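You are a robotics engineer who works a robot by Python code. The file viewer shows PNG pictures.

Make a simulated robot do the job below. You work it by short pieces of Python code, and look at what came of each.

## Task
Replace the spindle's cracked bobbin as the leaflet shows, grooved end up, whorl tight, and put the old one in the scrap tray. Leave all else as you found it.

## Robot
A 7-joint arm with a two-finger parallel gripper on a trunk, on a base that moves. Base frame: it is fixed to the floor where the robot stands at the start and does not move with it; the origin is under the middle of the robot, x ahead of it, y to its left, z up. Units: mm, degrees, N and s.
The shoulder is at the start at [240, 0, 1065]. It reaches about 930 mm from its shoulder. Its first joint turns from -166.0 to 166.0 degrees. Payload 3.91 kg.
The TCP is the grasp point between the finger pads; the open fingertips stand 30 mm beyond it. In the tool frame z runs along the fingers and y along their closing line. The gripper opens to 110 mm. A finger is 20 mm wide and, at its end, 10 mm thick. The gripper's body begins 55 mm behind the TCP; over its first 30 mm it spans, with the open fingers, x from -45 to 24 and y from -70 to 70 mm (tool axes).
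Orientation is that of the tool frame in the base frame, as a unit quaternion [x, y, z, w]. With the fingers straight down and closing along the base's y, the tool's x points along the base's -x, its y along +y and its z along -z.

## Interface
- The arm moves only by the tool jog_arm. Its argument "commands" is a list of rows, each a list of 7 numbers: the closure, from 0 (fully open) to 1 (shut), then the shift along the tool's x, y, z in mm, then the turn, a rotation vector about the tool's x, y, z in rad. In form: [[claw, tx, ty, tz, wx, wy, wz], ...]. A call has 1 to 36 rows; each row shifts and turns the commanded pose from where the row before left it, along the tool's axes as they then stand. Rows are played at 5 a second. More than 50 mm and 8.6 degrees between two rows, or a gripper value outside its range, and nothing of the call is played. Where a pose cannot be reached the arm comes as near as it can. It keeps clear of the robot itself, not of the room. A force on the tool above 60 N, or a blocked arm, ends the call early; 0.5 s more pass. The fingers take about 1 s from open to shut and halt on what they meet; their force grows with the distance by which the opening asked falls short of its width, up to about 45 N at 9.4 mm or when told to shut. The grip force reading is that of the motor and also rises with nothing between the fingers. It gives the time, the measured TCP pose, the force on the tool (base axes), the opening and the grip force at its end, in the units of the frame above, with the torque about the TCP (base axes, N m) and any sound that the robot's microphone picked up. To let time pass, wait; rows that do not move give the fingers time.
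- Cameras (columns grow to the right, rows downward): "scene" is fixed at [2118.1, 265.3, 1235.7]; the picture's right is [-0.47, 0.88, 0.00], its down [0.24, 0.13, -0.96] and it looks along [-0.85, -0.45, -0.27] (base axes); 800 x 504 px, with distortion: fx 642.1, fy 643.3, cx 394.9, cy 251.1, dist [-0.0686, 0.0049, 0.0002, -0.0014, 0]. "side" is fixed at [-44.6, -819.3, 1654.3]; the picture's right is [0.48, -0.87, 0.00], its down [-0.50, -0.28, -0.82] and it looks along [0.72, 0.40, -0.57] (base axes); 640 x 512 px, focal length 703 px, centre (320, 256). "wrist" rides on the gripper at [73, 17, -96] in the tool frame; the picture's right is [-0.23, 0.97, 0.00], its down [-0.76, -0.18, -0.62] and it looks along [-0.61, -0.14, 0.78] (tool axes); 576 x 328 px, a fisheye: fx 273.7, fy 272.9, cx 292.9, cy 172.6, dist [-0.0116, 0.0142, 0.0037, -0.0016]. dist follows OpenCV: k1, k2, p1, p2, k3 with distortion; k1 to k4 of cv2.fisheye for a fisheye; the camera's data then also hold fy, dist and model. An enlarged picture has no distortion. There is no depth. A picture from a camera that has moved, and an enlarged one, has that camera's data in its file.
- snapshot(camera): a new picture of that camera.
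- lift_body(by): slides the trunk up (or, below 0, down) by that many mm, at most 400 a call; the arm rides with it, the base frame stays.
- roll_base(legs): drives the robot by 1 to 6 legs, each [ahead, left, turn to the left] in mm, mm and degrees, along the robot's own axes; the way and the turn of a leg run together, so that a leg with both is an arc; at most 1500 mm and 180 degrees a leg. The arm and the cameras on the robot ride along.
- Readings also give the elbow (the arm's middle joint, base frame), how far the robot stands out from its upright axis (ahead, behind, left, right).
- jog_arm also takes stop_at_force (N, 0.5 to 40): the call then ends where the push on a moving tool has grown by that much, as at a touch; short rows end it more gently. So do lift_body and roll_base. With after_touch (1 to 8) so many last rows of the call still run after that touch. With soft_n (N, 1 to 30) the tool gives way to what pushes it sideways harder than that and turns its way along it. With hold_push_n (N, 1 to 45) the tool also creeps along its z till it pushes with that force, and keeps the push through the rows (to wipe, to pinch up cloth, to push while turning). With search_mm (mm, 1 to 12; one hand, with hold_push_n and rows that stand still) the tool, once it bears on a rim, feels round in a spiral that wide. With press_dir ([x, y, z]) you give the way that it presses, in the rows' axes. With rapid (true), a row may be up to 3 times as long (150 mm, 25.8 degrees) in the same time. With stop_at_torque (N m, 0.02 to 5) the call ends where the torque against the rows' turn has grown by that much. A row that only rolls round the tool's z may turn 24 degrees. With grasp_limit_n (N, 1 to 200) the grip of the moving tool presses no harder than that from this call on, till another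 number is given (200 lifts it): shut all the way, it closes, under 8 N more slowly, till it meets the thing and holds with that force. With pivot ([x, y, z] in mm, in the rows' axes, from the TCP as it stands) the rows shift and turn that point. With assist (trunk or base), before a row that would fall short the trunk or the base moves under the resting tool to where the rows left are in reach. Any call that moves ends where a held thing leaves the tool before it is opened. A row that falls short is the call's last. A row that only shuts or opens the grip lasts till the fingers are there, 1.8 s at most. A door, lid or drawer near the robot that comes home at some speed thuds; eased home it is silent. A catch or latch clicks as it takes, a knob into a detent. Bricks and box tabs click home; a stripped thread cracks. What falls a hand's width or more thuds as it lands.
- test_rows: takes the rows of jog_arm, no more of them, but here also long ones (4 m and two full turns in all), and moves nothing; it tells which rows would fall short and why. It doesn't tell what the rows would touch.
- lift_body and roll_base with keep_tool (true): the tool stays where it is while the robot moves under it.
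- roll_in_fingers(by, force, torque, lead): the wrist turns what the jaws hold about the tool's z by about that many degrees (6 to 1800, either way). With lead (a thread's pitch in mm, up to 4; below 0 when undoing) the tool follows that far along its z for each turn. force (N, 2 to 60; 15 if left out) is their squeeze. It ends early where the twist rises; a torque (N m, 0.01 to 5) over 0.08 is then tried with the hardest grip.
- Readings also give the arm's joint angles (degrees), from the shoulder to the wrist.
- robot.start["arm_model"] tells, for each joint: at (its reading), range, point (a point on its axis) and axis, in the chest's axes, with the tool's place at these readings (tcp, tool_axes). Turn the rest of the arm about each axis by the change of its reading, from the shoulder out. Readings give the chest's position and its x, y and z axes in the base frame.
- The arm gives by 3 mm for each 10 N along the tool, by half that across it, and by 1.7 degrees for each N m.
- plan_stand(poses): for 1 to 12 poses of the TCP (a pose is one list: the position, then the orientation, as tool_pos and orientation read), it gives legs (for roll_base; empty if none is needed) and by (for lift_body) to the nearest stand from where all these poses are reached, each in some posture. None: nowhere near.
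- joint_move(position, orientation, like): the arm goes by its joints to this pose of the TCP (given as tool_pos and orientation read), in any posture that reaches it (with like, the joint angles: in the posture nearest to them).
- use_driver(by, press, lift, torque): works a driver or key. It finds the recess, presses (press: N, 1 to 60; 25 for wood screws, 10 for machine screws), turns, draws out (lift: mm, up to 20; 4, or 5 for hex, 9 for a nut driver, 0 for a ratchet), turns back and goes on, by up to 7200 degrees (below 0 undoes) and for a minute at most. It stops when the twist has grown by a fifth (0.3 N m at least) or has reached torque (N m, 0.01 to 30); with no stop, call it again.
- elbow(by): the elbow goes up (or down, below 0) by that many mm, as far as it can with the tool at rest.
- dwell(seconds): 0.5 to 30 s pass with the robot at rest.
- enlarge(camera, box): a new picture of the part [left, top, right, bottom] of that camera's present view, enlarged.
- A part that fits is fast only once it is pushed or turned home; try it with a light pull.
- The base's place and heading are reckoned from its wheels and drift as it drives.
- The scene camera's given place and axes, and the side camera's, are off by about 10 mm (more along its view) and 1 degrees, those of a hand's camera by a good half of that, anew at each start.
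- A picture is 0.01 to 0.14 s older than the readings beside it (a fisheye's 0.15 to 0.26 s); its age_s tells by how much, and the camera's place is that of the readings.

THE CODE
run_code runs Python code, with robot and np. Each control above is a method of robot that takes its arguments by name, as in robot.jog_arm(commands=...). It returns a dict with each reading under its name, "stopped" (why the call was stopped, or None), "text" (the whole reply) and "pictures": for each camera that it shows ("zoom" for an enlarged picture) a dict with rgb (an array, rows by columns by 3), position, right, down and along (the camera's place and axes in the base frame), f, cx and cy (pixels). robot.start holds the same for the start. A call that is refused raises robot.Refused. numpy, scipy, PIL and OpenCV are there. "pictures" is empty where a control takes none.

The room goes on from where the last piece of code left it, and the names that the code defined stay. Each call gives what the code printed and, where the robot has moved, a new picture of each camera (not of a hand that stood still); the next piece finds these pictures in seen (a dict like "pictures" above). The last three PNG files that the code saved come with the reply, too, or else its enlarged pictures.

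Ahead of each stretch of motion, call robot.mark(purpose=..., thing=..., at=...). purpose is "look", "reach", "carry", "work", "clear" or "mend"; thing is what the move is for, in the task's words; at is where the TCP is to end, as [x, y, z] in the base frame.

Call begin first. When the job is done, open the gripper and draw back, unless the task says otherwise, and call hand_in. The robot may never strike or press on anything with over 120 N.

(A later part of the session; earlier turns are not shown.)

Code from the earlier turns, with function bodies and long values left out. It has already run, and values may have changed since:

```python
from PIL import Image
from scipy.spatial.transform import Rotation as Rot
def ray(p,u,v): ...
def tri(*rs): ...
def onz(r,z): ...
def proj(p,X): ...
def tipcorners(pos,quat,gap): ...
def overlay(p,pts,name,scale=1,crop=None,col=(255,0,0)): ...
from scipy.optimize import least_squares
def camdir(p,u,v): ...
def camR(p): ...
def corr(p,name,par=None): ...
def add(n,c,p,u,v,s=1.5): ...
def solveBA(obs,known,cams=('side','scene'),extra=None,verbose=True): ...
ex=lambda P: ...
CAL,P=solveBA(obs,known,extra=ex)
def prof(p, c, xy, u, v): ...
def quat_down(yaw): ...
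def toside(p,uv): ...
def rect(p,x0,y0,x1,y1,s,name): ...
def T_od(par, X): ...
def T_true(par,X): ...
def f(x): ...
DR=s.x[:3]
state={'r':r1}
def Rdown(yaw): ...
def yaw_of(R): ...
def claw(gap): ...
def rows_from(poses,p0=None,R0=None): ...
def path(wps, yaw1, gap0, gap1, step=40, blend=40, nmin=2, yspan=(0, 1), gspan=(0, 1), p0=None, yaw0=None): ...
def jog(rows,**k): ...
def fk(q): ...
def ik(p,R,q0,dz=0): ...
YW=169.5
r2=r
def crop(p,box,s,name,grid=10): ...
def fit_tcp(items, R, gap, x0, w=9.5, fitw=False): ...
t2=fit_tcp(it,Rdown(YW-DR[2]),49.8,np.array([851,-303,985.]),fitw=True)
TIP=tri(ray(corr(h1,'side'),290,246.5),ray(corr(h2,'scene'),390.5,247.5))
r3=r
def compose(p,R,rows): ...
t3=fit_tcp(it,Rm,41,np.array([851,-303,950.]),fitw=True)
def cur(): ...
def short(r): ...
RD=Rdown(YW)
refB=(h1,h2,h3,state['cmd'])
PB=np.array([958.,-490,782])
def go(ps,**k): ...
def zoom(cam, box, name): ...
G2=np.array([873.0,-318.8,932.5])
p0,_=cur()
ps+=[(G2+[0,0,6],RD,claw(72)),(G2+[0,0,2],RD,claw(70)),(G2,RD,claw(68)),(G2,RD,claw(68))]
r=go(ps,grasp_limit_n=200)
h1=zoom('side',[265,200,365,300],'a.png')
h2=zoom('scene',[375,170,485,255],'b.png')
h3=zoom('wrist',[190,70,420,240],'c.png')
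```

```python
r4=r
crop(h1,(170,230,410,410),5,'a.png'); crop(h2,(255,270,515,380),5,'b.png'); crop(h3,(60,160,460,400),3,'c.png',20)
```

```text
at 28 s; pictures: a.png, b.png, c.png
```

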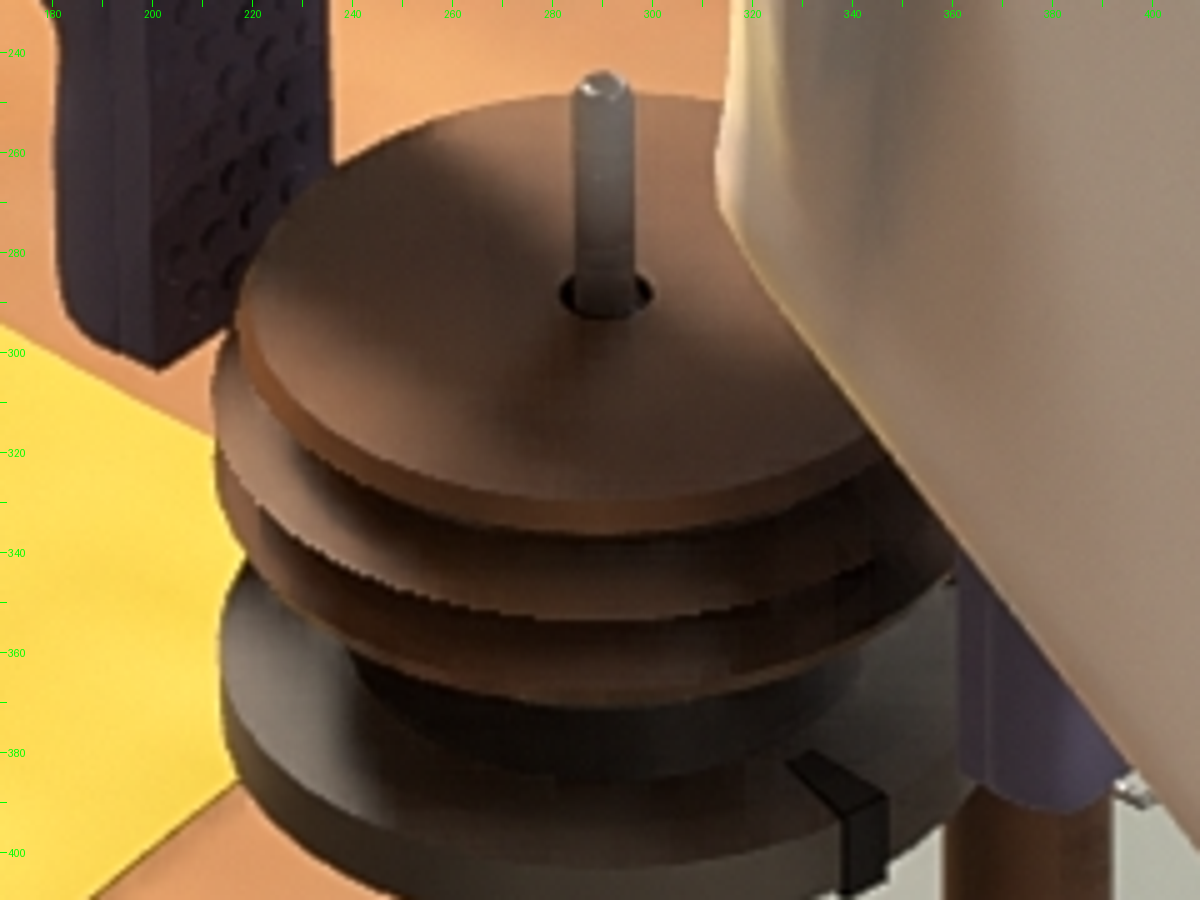

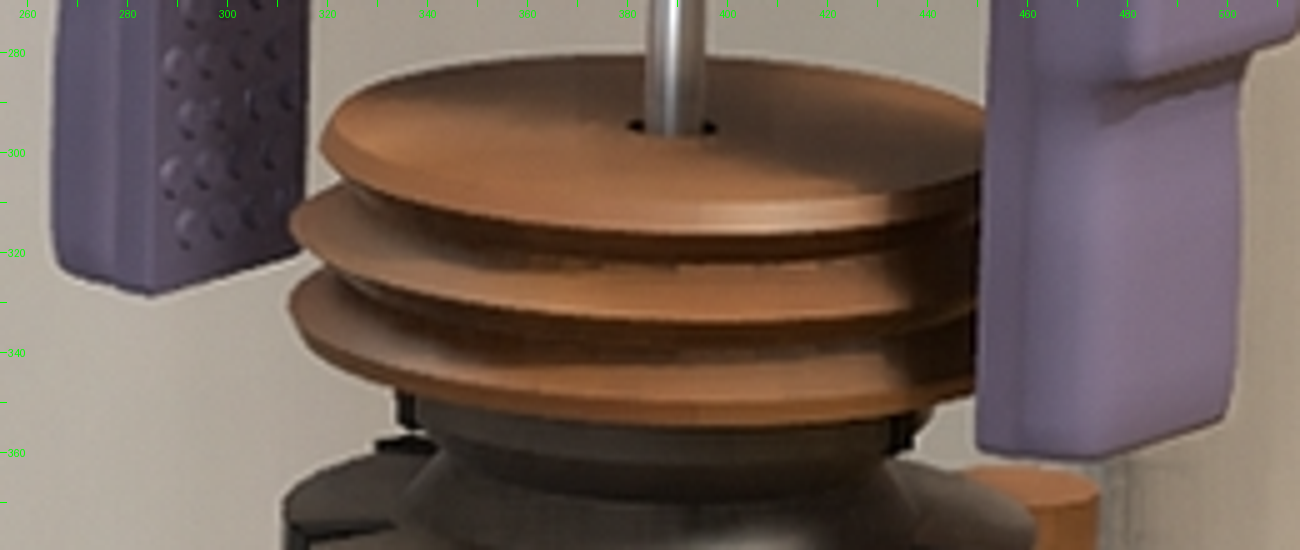

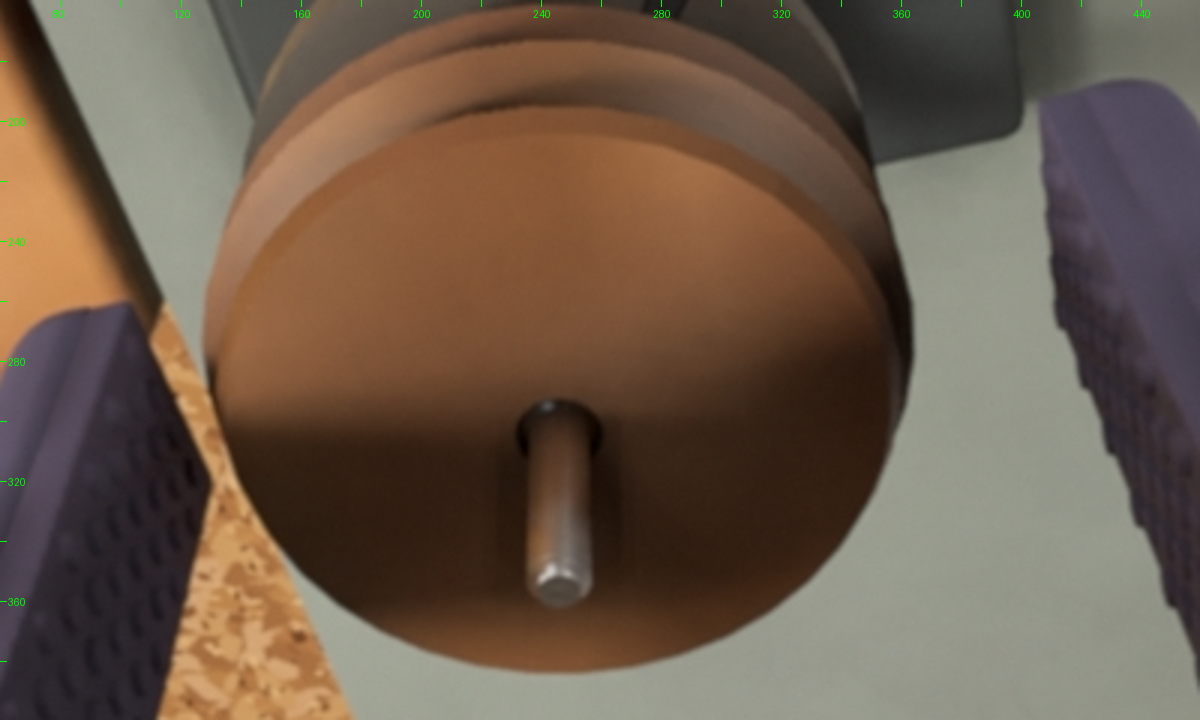

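```python
def Rtrue(r): return Rot.from_euler('z',-DR[2],degrees=True)*Rot.from_quat(r['orientation'])
it=[('side',h1,-1,-1,201,303.7),('side',h1,1,-1,361.3,384),('scene',h2,1,1,284.7,328.6),('scene',h2,1,-1,315,320),('scene',h2,-1,1,449.6,359.2)]
t4=fit_tcp(it,Rtrue(r4),72.5,np.array([851,-303,932.]),fitw=True)
WH=tri(ray(corr(h1,'side'),290.7,288.2),ray(corr(h2,'scene'),389,295))[0]
print('whorl top',WH,'in tool',Rtrue(r4).inv().apply(WH-t4),'world diff',WH-t4)
# wrist camera in tool frame
Rwt=Rot.from_quat(r4['orientation']).inv().as_matrix()@camR(h3)
WZ=dict(position=np.array([73,17,-96.]),right=Rwt[:,0],down=Rwt[:,1],along=Rwt[:,2],f=h3['f'],cx=h3['cx'],cy=h3['cy'])
wob=[([9.5,-25.8,30],135,254),([-9.5,-25.8,30],162,313),([9.5,25.8,30],369,202),([9.5,-21.4,30],163,247),([9.5,21.4,30],339,208),([9.5,-13.5,30],195,240),([9.5,13.5,30],305,214),
     ([9.5,-37.1,30],103,260),([-9.5,-37.1,30],130,321),([9.5,37.1,30],406,193.5),
     (Rtrue(r2).inv().apply(TIP[0]-t2),239.5,213.5),(Rtrue(r3).inv().apply(TIP[0]-t3),254,301),(Rtrue(r4).inv().apply(TIP[0]-t4),246,355),(Rtrue(r4).inv().apply(WH-t4),246,305)]
f=lambda x: np.r_[np.concatenate([proj(corr(WZ,'w',x),X)[0]-[u,v] for X,u,v in wob]),x/[6,6,10,1,1,1]]
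s=least_squares(f,np.zeros(6)); print(s.x,np.round(s.fun,1)); CAL['w']=s.x; WT=corr(WZ,'w'); print(WT)
```

```text
fit [ 850.74 -306.46  932.04    9.66   74.4 ] [ 0.2 -0.3  0.5  0.3  0.1 -0.   0.7 -0.2 -0.   0.1]
whorl top [ 851.16 -303.38  919.14] in tool [-0.14 -3.06 12.91] world diff [  0.43   3.08 -12.9 ]
[-2.53  0.26 -1.45  0.81  0.72  0.5 ] [ 8.4 -4.2  6.3 -0.1 -9.6  0.8 -2.  -1.1  1.2 -1.  -2.  -1.   1.   0.4
 -4.2 -0.5 -3.3  0.3  3.5 -1.6 -0.1  3.2  0.9  3.7  0.   1.4  0.  -0.5
 -0.4  0.  -0.1  0.8  0.7  0.5]
{'position': array([ 74.26,  14.71, -97.31]), 'right': array([-0.23,  0.97, -0.01]), 'down': array([-0.77, -0.19, -0.61]), 'along': array([-0.6 , -0.13,  0.79]), 'f': 608.1, 'cx': 253.2, 'cy': 335.3}
at 28 s; pictures: none, as the robot has not moved
```

```python
wob2=wob[3:10]+wob[11:]
f=lambda x: np.r_[np.concatenate([proj(corr(WZ,'w',x),X)[0]-[u,v] for X,u,v in wob2]),x/[6,6,10,1,1,1]]
s=least_squares(f,np.zeros(6)); print(s.x,np.round(s.fun,1)); CAL['w']=s.x; WT=corr(WZ,'w')
G2=G2+[0.4,2.9,0.2]
robot.mark(purpose='reach',thing='whorl',at=list(G2))
r=go([(G2,RD,claw(64)),(G2,RD,1.0),(G2,RD,1.0),(G2,RD,1.0)])
h1=zoom('side',[265,200,365,300],'a.png')
h2=zoom('scene',[375,170,485,255],'b.png')
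h3=zoom('wrist',[190,70,420,240],'c.png')
print(proj(WT,[0,0,13]),proj(WT,[0,0,-4.8]))
```

```text
[-1.28  0.32 -4.58  0.67  0.18  0.63] [ 0.3 -0.4 -0.7 -0.2 -0.4 -0.3 -0.1  1.2 -0.3  0.   0.2 -0.6  0.3 -0.7
  0.8  2.9 -0.3 -0.6  0.2 -1.3 -0.2  0.1 -0.5  0.7  0.2  0.6]
t 28.9 pos [872.4, -316.6, 932.7] q [0.996, -0.091, -0.001, -0.002] F [-0.4, 0.2, 0.4] T [0.0, 0.01, -0.03] gap 54.0 grip 44.8 J [-48.8, 97.1, 86.2, 97.0, 82.7, 92.6, 49.9] stopped None
    mean force : [0.34, 0.81, 0.3]
    joints allow a turn about the tool's z of : [120.0, -230.0]
[[259.21 300.28]] [[260.42 350.38]]
at 29 s; pictures: scene, wrist, side, a.png, b.png, c.png
```

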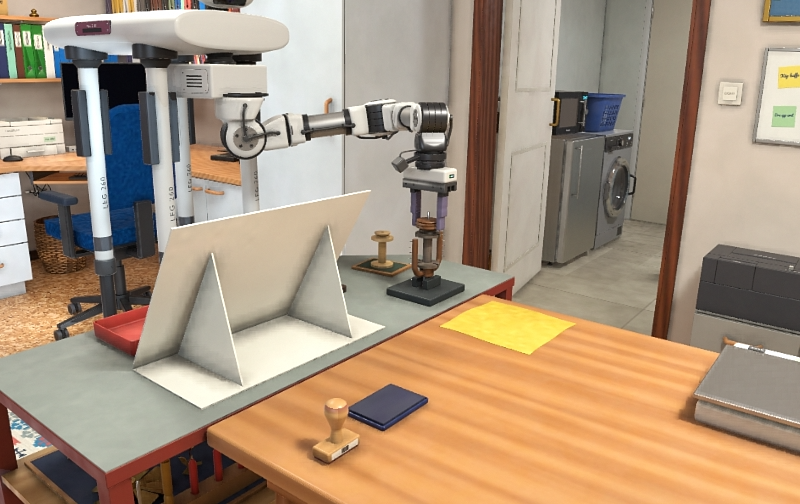

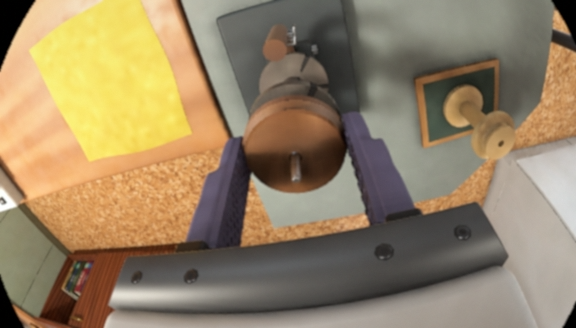

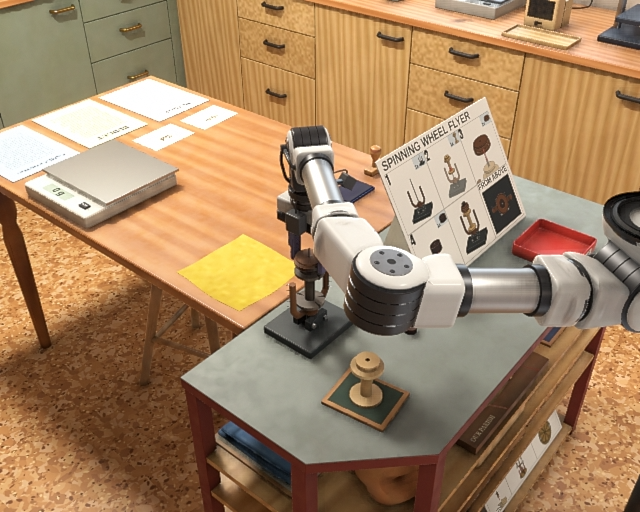

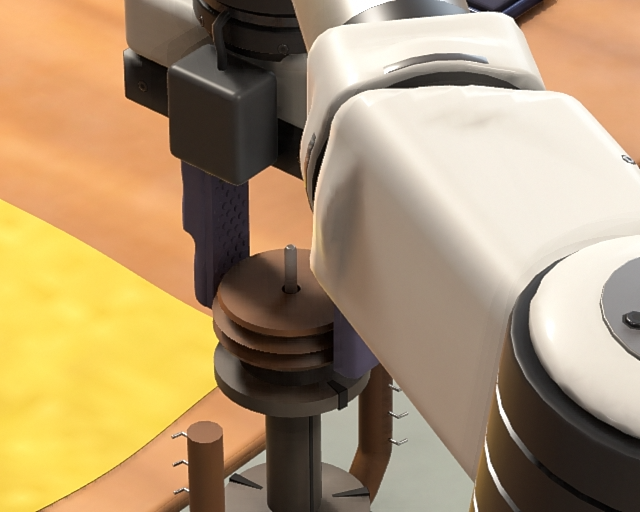

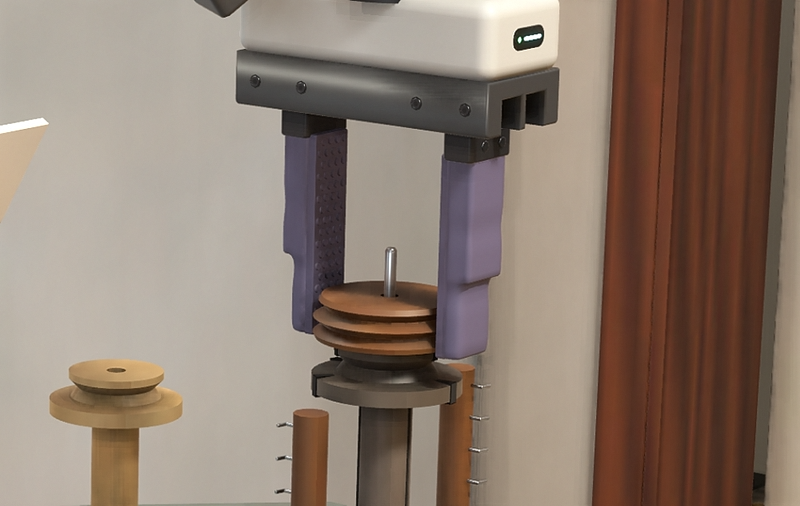

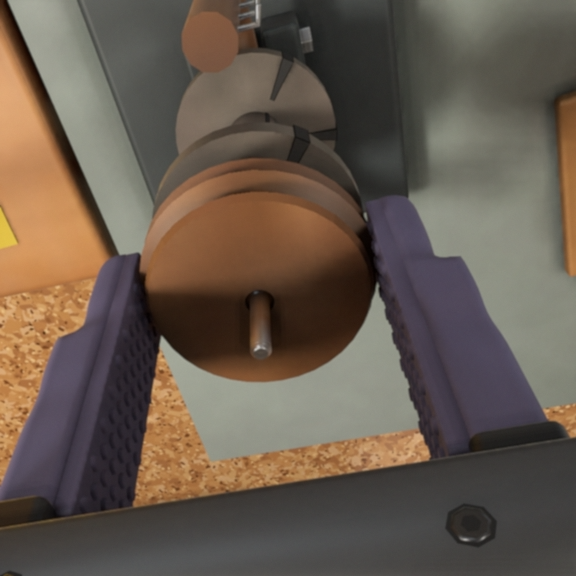

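```python
refW=(h1,h2,h3,state['cmd'])
robot.mark(purpose='work',thing='whorl, to be unscrewed',at=list(G2))
angs=np.cumsum([0.4]*10+[1]*6+[2]*5)
r=go([(G2,Rdown(YW+a),1.0) for a in angs],stop_at_torque=0.35)
print(yaw_of(Rot.from_quat(r['orientation']))%360, r['text'])
h1=zoom('side',[255,235,365,365],'a.png')
h2=zoom('scene',[375,195,485,310],'b.png')
```

```text
t 34.3 pos [872.5, -316.6, 932.7] q [0.997, 0.083, 0.0, -0.002] F [0.0, -0.4, 0.3] T [-0.01, 0.02, -0.12] gap 54.0 grip 44.8 J [-48.8, 98.0, 87.0, 96.9, 81.9, 91.9, 30.0] stopped None
    joints allow a turn about the tool's z of : [140.0, -210.0]
189.51780920276548 clock: 34.3
tool_pos: [872.5, -316.6, 932.7]
orientation: [0.997, 0.083, 0.0, -0.002]
contact_force: [0.0, -0.4, 0.3]
torque: [-0.01, 0.02, -0.12]
finger_gap: 54.0
finger_force: 44.8
joint angles: [-48.8, 98.0, 87.0, 96.9, 81.9, 91.9, 30.0]
elbow: [616.7, -575.7, 1118.4]
joints allow a turn about the tool's z of: [140.0, -210.0]
trunk travel left (down, up): [-580.0, 103.0]
robot x, y, heading: [844.1, -1084.1, 87.9]
stands out: [826.0, 340.0, 340.0, 340.0]
chest position: [848.7, -944.1, 1067.1]
chest axes: [[0.0363, 0.9993, 0.0001], [-0.9993, 0.0363, -0.0001], [-0.0001, -0.0001, 1.0]]
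at 34 s; pictures: scene, wrist, side, a.png, b.png
```

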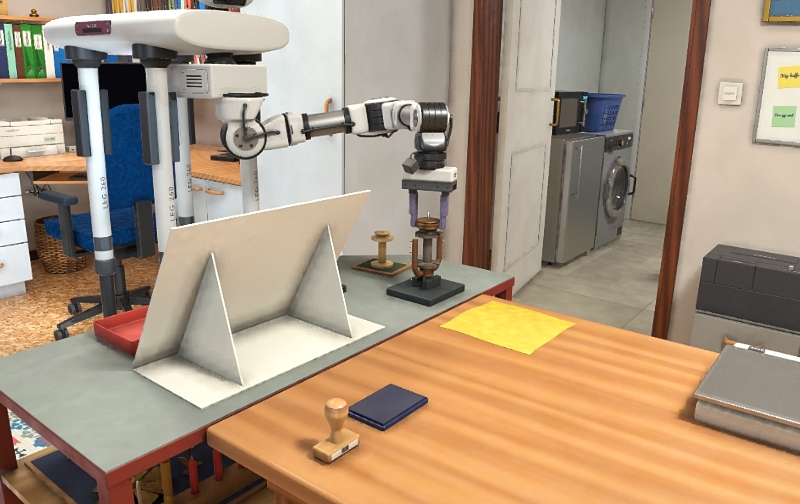

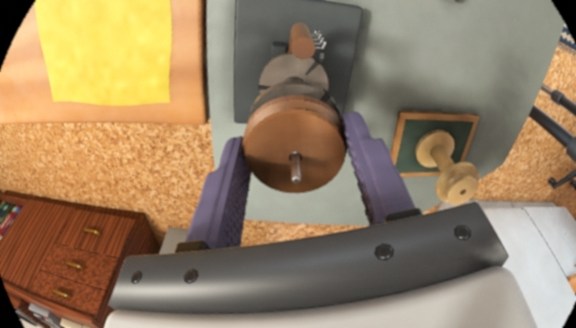

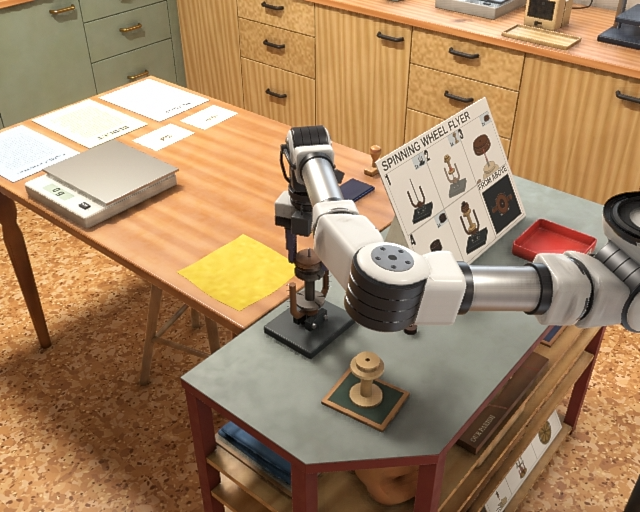

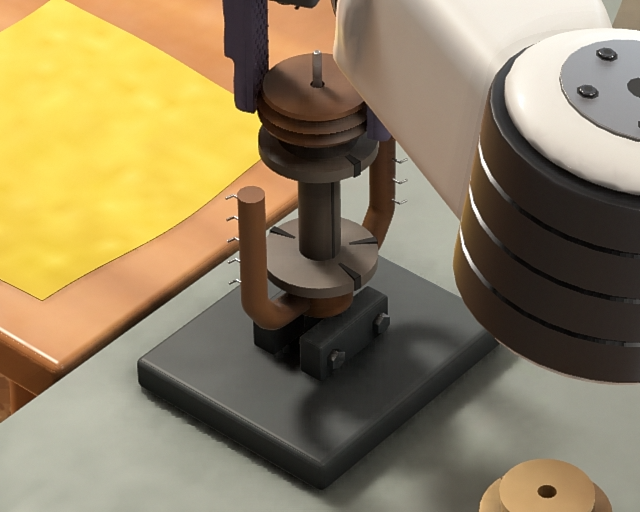

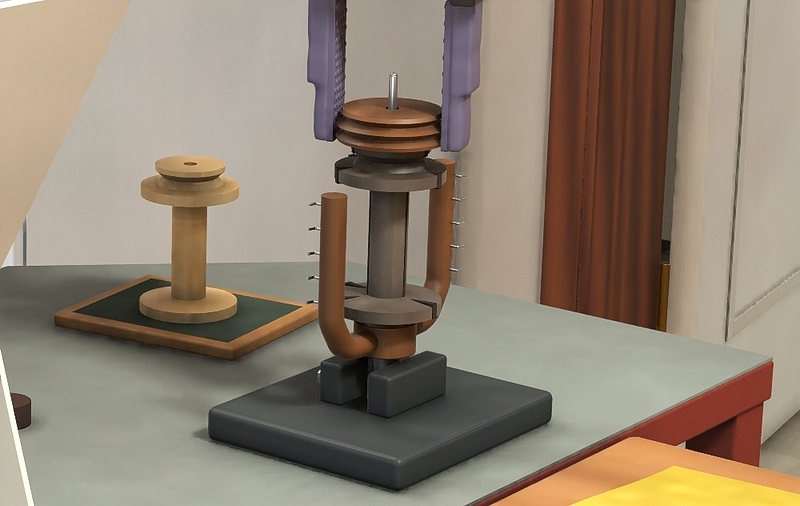

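```python
angs=20+np.cumsum([3,4,5,6,8,10,12,12,10])
r=go([(G2+[0,0,a/360],Rdown(YW+a),1.0) for a in angs],stop_at_torque=0.18)
print(yaw_of(Rot.from_quat(r['orientation']))%360)
h2=zoom('scene',[375,170,485,255],'b.png')
```

```text
t 36.4 pos [872.5, -316.6, 932.9] q [0.77, 0.638, 0.0, -0.002] F [2.4, -2.9, -1.2] T [-0.1, 0.39, -0.02] gap 54.0 grip 44.4 J [-48.8, 101.7, 90.2, 96.8, 78.6, 88.4, -39.3] stopped None
    joints allow a turn about the tool's z of : [210.0, -140.0]
259.28857511667616
at 36 s; pictures: scene, wrist, side, b.png
```

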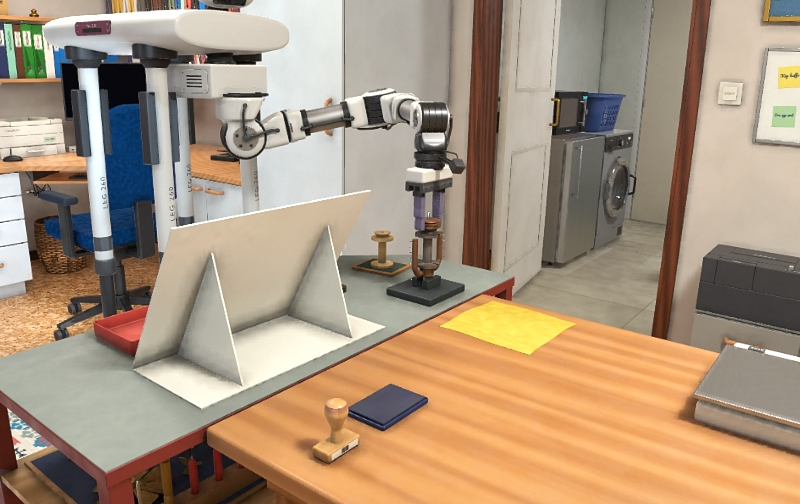

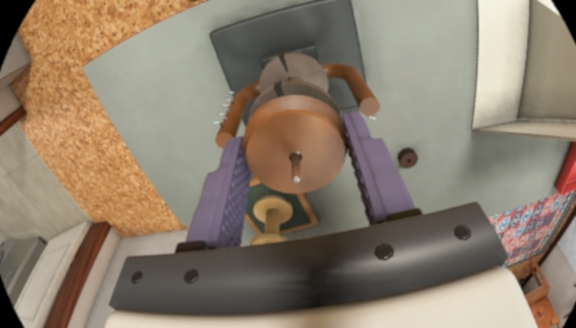

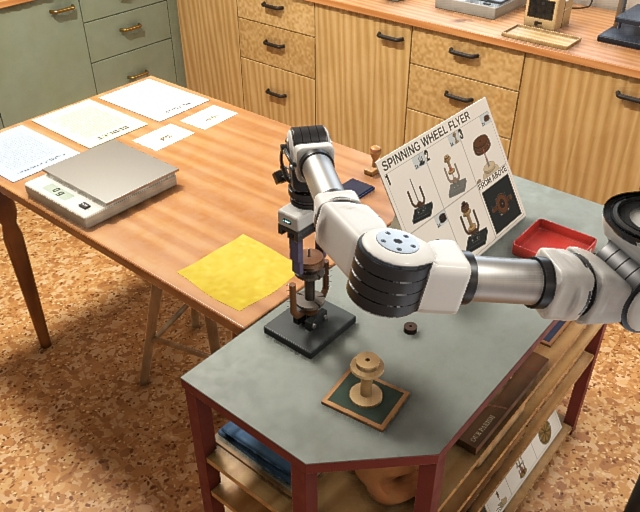

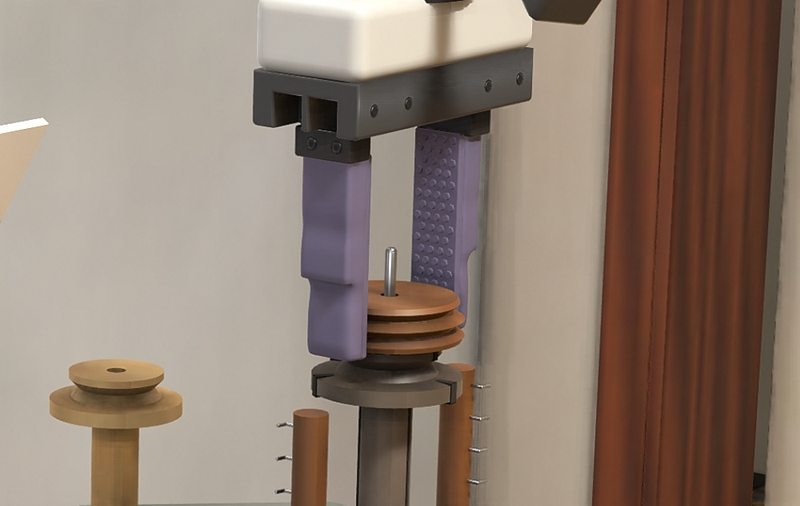

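```python
def edge_v(p,u0,u1,v0,v1,ch=None):
    a=p['rgb'][v0:v1,u0:u1].astype(float).mean(1); s=(a[:,0]-a[:,2]) if ch is None else a[:,ch]
    g=np.abs(np.diff(s)); i=g.argmax(); w=g[max(i-2,0):i+3]; return v0+.5+(w*np.arange(max(i-2,0),max(i-2,0)+len(w))).sum()/w.sum()
for p in (refB[1],refW[1],h2): print(edge_v(p,398,410,274,288),edge_v(p,385,400,349,360,0))
b1=zoom('side',[390,308,430,348],'a.png')
b2=zoom('scene',[325,270,375,305],'b.png')
```

```text
281.32839313572543 354.8341503267974
281.3333333333333 354.7995207667732
280.72777777777776 354.0514440433213
at 36 s; pictures: a.png, b.png
```

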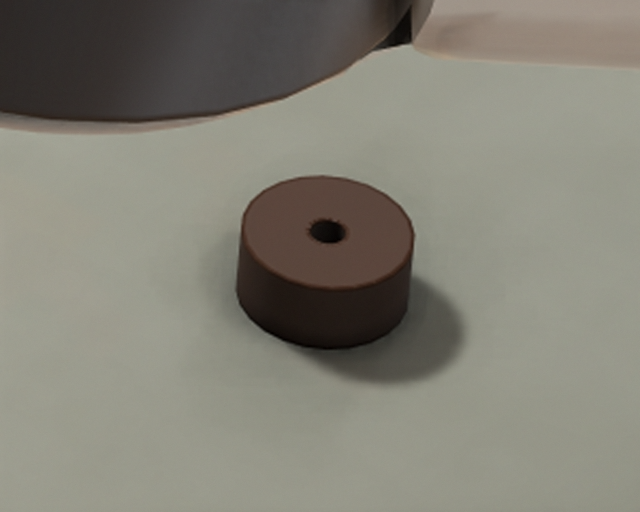

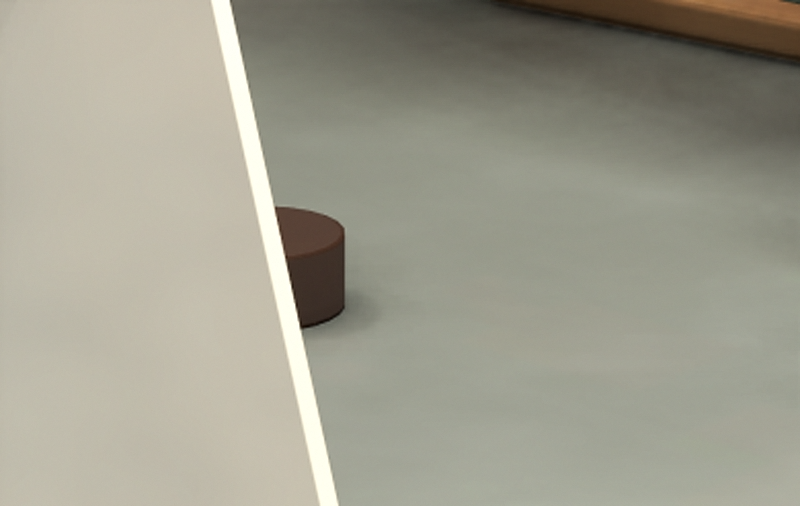

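```python
r=robot.roll_in_fingers(by=-1800,force=20,lead=-1.0); state['r']=r; short(r)
print(yaw_of(Rot.from_quat(r['orientation']))%360)
h1=zoom('side',[265,200,365,300],'a.png')
h2=zoom('scene',[375,170,485,255],'b.png')
h3=zoom('wrist',[190,70,420,240],'c.png')
```

```text
t 107.7 pos [871.8, -317.3, 941.9] q [-0.168, 0.986, 0.001, -0.001] F [-0.1, -1.2, -0.4] T [-0.02, -0.01, 0.0] gap 54.2 grip 17.4 J [-48.0, 112.3, 98.6, 96.2, 68.5, 79.7, -155.9] stopped it has come off its thread and is still held
    fingers rolled : -1020.0
    strokes : 7
19.338902428693032
at 108 s; pictures: scene, wrist, side, a.png, b.png, c.png
```

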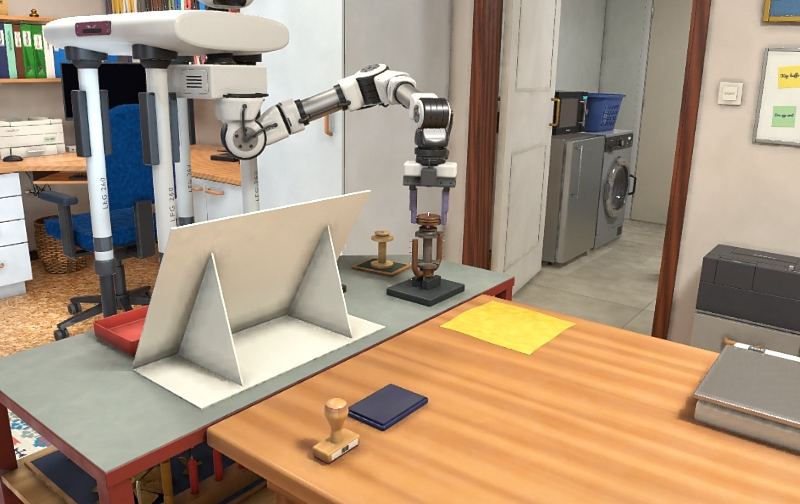

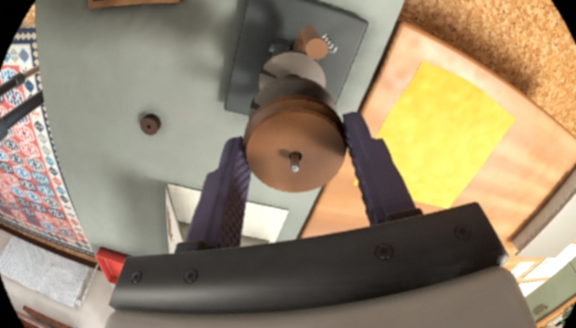

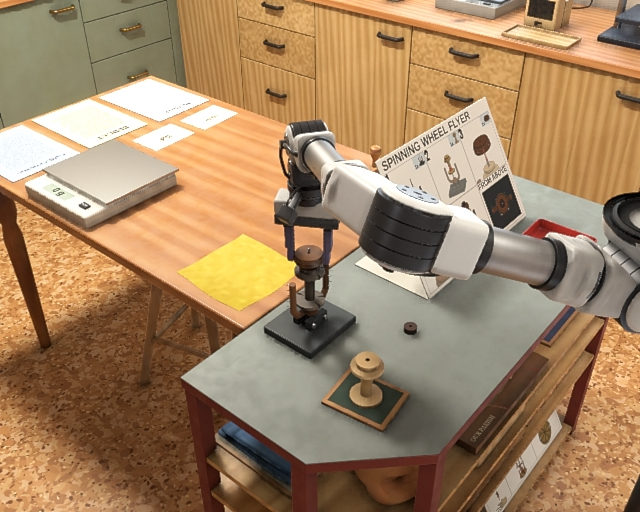

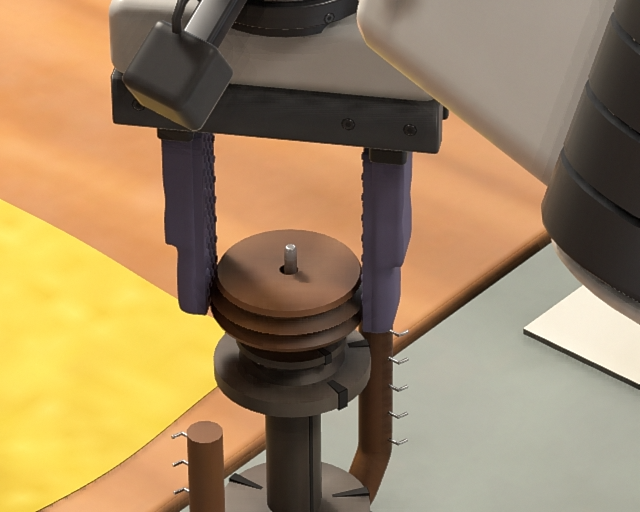

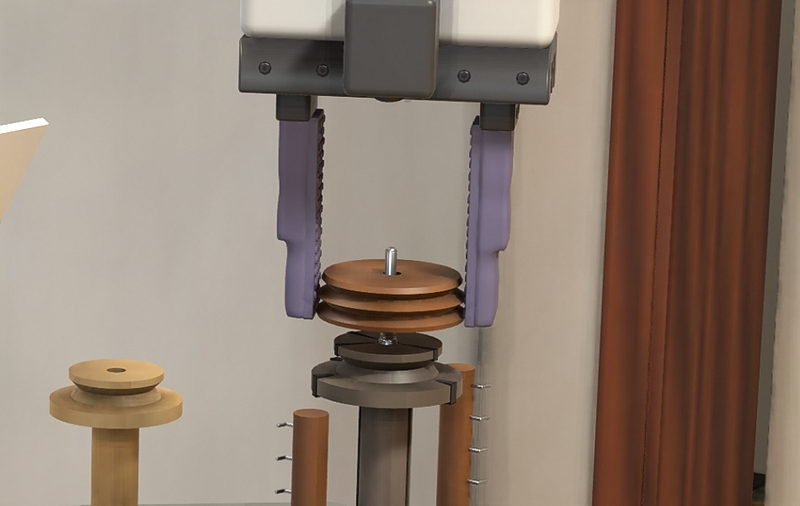

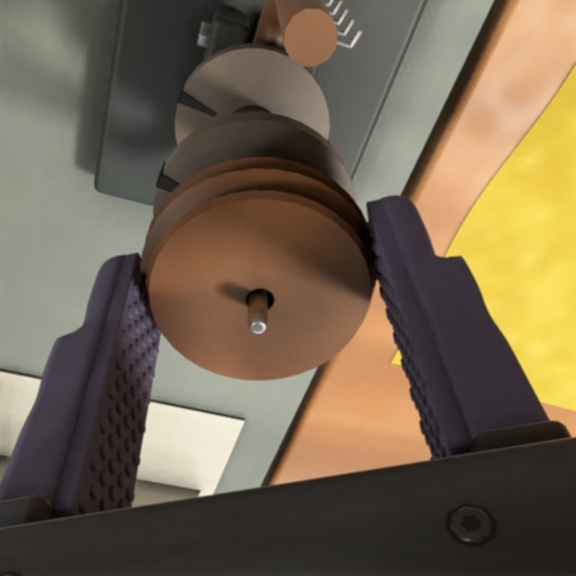

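```python
r5=r; refW2=(h1,h2,h3)
state['cmd']=(np.array([872.6,-316.8,941.5]),Rot.from_quat(r['orientation']))
p0,R0=cur(); y0=yaw_of(R0)
Y2=-10.5; RD2=Rdown(Y2)
PW=np.array([722.,-315,780.5])
robot.mark(purpose='carry',thing='whorl, to the table for the while',at=list(PW))
ps=[(p0+[0,0,z],R0,1.0) for z in (2,7,14,22,30)]
ps+=path([[p0[0],p0[1],990],[PW[0],PW[1],985],[PW[0],PW[1],800]],Y2,0,0,blend=[15,70],step=30,p0=ps[-1][0],yaw0=y0,yspan=(0.05,0.7))
ps+=[(np.array([PW[0],PW[1],z]),RD2,1.0) for z in (793,789)]
r=go(ps,grasp_limit_n=40)
if not r['stopped']:
    r=go([(np.array([PW[0],PW[1],z]),RD2,1.0) for z in (786,784,782.5,781,779.5,778,776.5)],stop_at_force=3)
h1=zoom('side',[215,300,315,400],'a.png')
h2=zoom('scene',[405,220,515,305],'b.png')
h3=zoom('wrist',[190,70,420,240],'c.png')
```

```text
t 112.0 pos [721.9, -317.3, 787.9] q [0.09, 0.996, 0.001, -0.001] F [0.2, -0.5, -0.5] T [0.01, 0.04, 0.02] gap 53.9 grip 34.7 J [-61.0, 94.1, 104.7, 92.8, 86.6, 75.2, -112.6] stopped None
    joints allow a turn about the tool's z of : [280.0, -60.0]
t 113.9 pos [721.8, -316.0, 780.7] q [0.09, 0.996, 0.001, -0.001] F [0.0, -1.0, -0.4] T [-0.01, 0.02, 0.0] gap 53.9 grip 34.5 J [-60.6, 93.5, 105.4, 92.3, 87.2, 74.6, -112.6] stopped stopped in row 7: the force on the tool changed by as much as was asked; the commanded pose now lies on the row's line, as far along as the tool got
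    joints allow a turn about the tool's z of : [280.0, -60.0]
    stopped in row 7 : the force on the tool changed by as much as was asked; the commanded pose now lies on the row's line, as far along as the tool got
at 114 s; pictures: scene, wrist, side, a.png, b.png, c.png
```

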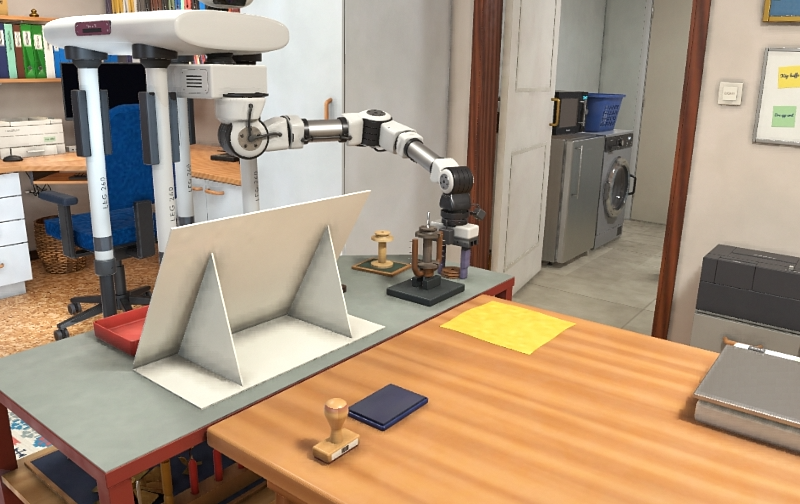

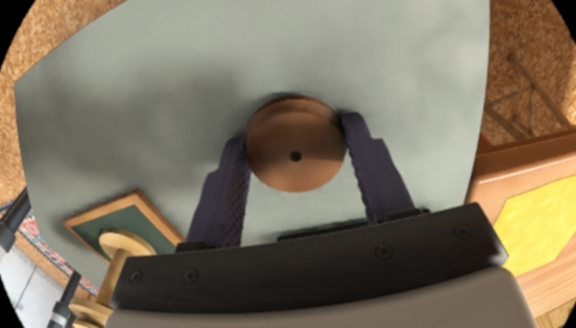

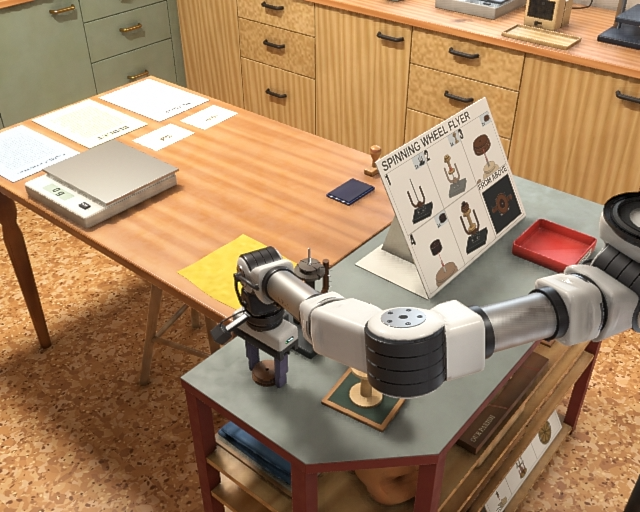

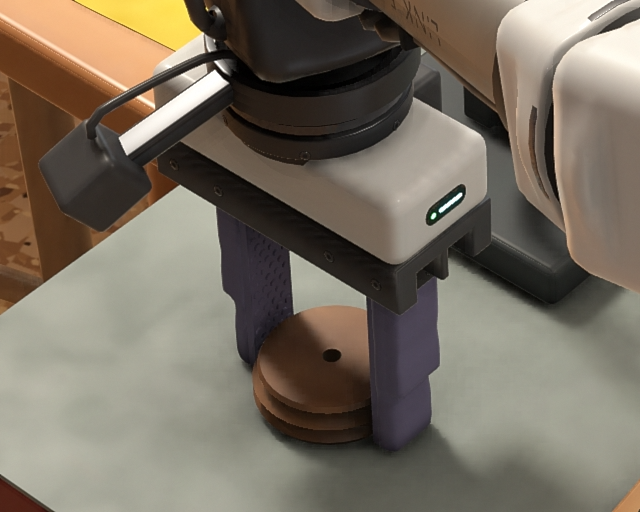

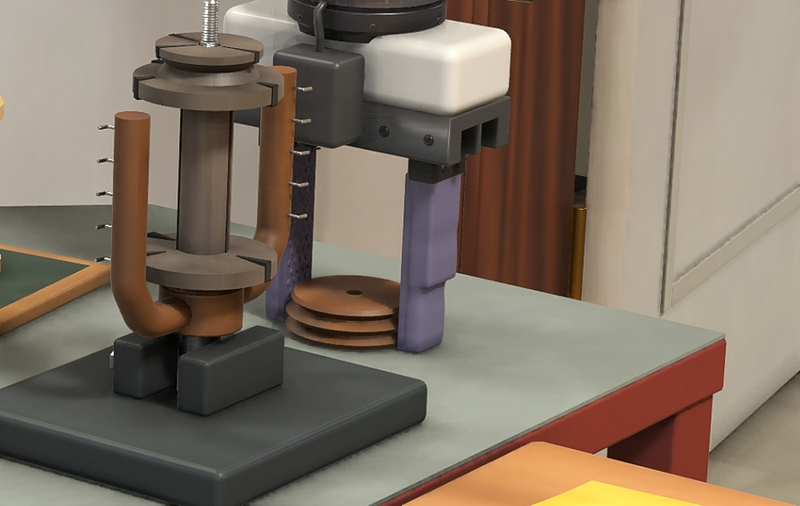

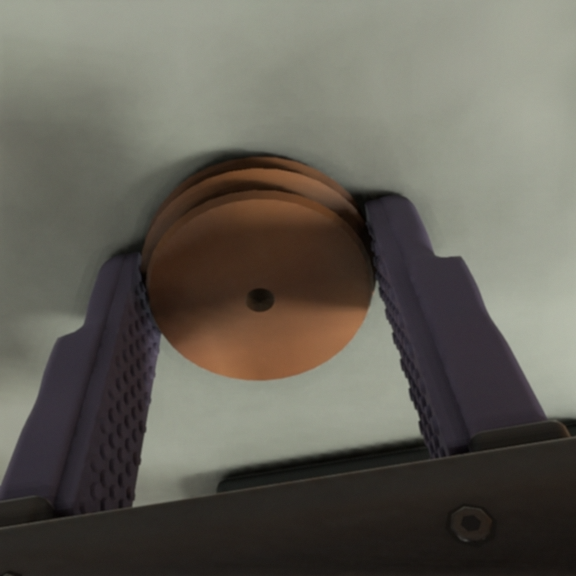

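```python
refPW=(h1,h2,h3)
state['cmd']=(np.array([722,-315,780.5]),RD2)
p0,_=cur()
robot.mark(purpose='clear',thing='whorl',at=[722,-315,830])
r=go([(p0,RD2,claw(72))])
G3=np.array([872.6,-316.5,903])
robot.mark(purpose='reach',thing='cracked bobbin',at=list(G3))
ps=path([[p0[0],p0[1],975],[G3[0],G3[1],985],[G3[0],G3[1],925]],Y2,72,72,blend=[70,30],step=35)
ps+=[(G3+[0,0,z],RD2,claw(72)) for z in (10,3,0)]
r=go(ps); r6=r
h1=zoom('side',[265,215,365,315],'a.png')
h2=zoom('scene',[375,185,485,270],'b.png')
h3=zoom('wrist',[190,70,420,240],'c.png')
print(proj(WT,[0,0,-34]),proj(WT,[0,0,2]))
```

```text
t 114.7 pos [723.1, -315.6, 780.0] q [0.09, 0.996, 0.001, -0.001] F [0.4, 0.6, 0.1] T [-0.02, -0.01, 0.01] gap 71.8 grip 0.0 J [-60.5, 93.5, 105.4, 92.5, 87.3, 74.6, -112.8] stopped None
    mean force : [0.2, 0.1, -0.37]
    joints allow a turn about the tool's z of : [280.0, -60.0]
t 117.9 pos [872.1, -317.4, 904.4] q [0.09, 0.996, 0.001, -0.001] F [0.4, -0.2, 0.5] T [0.0, -0.01, 0.0] gap 71.8 grip 0.1 J [-48.2, 104.6, 96.9, 97.2, 76.4, 81.7, -128.8] stopped None
    joints allow a turn about the tool's z of : [300.0, -50.0]
[[263.13 463.24]] [[259.92 329.94]]
at 118 s; pictures: scene, wrist, side, a.png, b.png, c.png
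```

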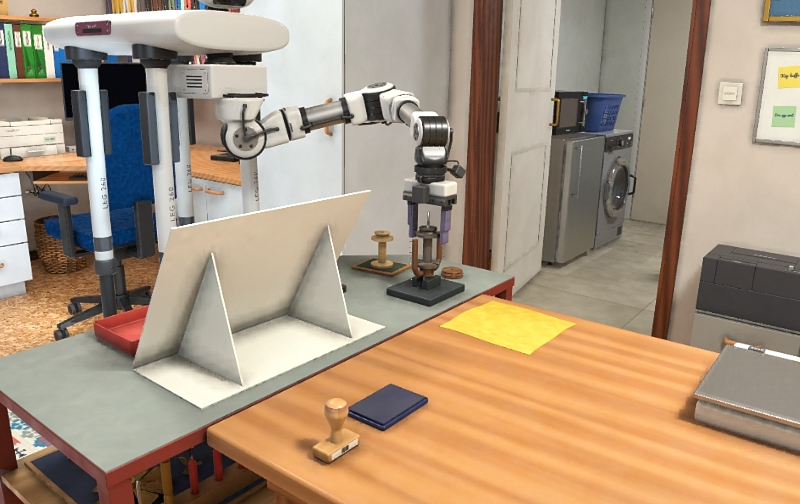

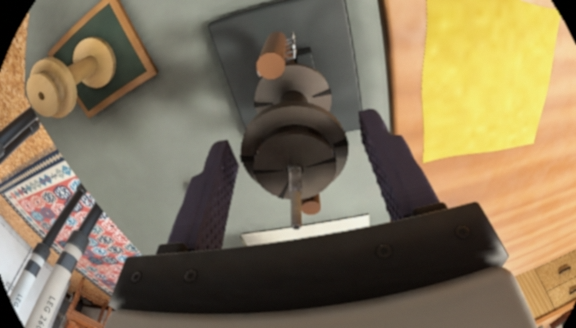

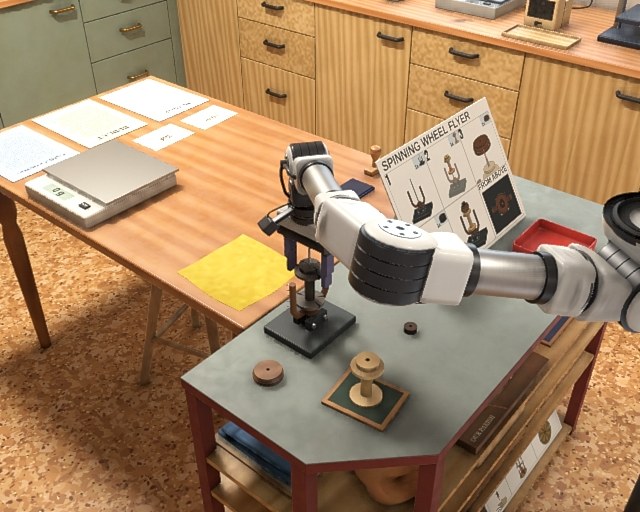

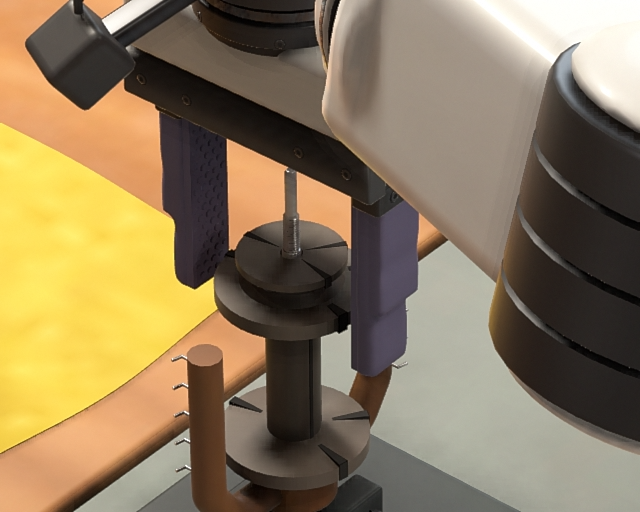

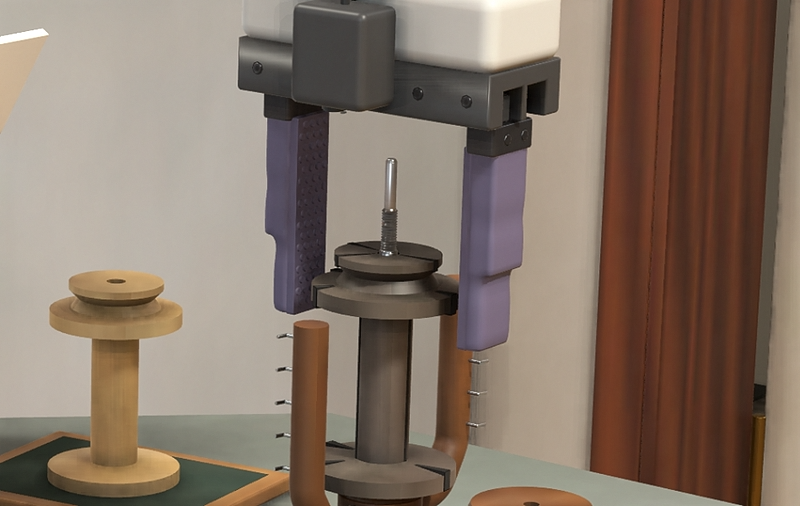

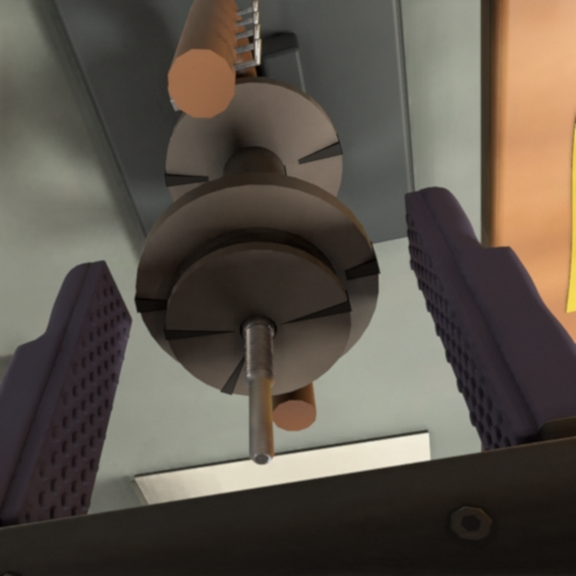

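```python
refO=(h1,h2,h3)
r=go([(G3,RD2,1.0)],grasp_limit_n=32)
robot.mark(purpose='work',thing='cracked bobbin, drawn off the spindle',at=list(G3+[0,0,135]))
r=go([(G3+[0,0,z],RD2,1.0) for z in (5,20,45,70,95,120,135)],stop_at_force=8)
h1=zoom('side',[255,190,375,310],'a.png')
h2=zoom('scene',[365,140,495,270],'b.png')
h3=zoom('wrist',[190,70,420,240],'c.png')
```

```text
t 119.5 pos [871.2, -316.9, 903.4] q [0.09, 0.996, 0.0, -0.001] F [0.2, 0.2, -0.6] T [-0.02, -0.01, 0.01] gap 52.2 grip 29.3 J [-48.1, 104.6, 96.9, 97.1, 76.3, 81.8, -128.8] stopped None
    mean force : [0.21, -0.04, 0.08]
    joints allow a turn about the tool's z of : [300.0, -50.0]
t 125.4 pos [874.1, -319.3, 1036.3] q [0.091, 0.996, 0.001, 0.0] F [0.0, 0.0, 0.3] T [0.0, -0.01, 0.01] gap 52.2 grip 29.8 J [-48.4, 110.5, 83.8, 91.3, 69.4, 95.2, -126.7] stopped None
    joints allow a turn about the tool's z of : [300.0, -50.0]
at 125 s; pictures: scene, wrist, side, a.png, b.png, c.png
```

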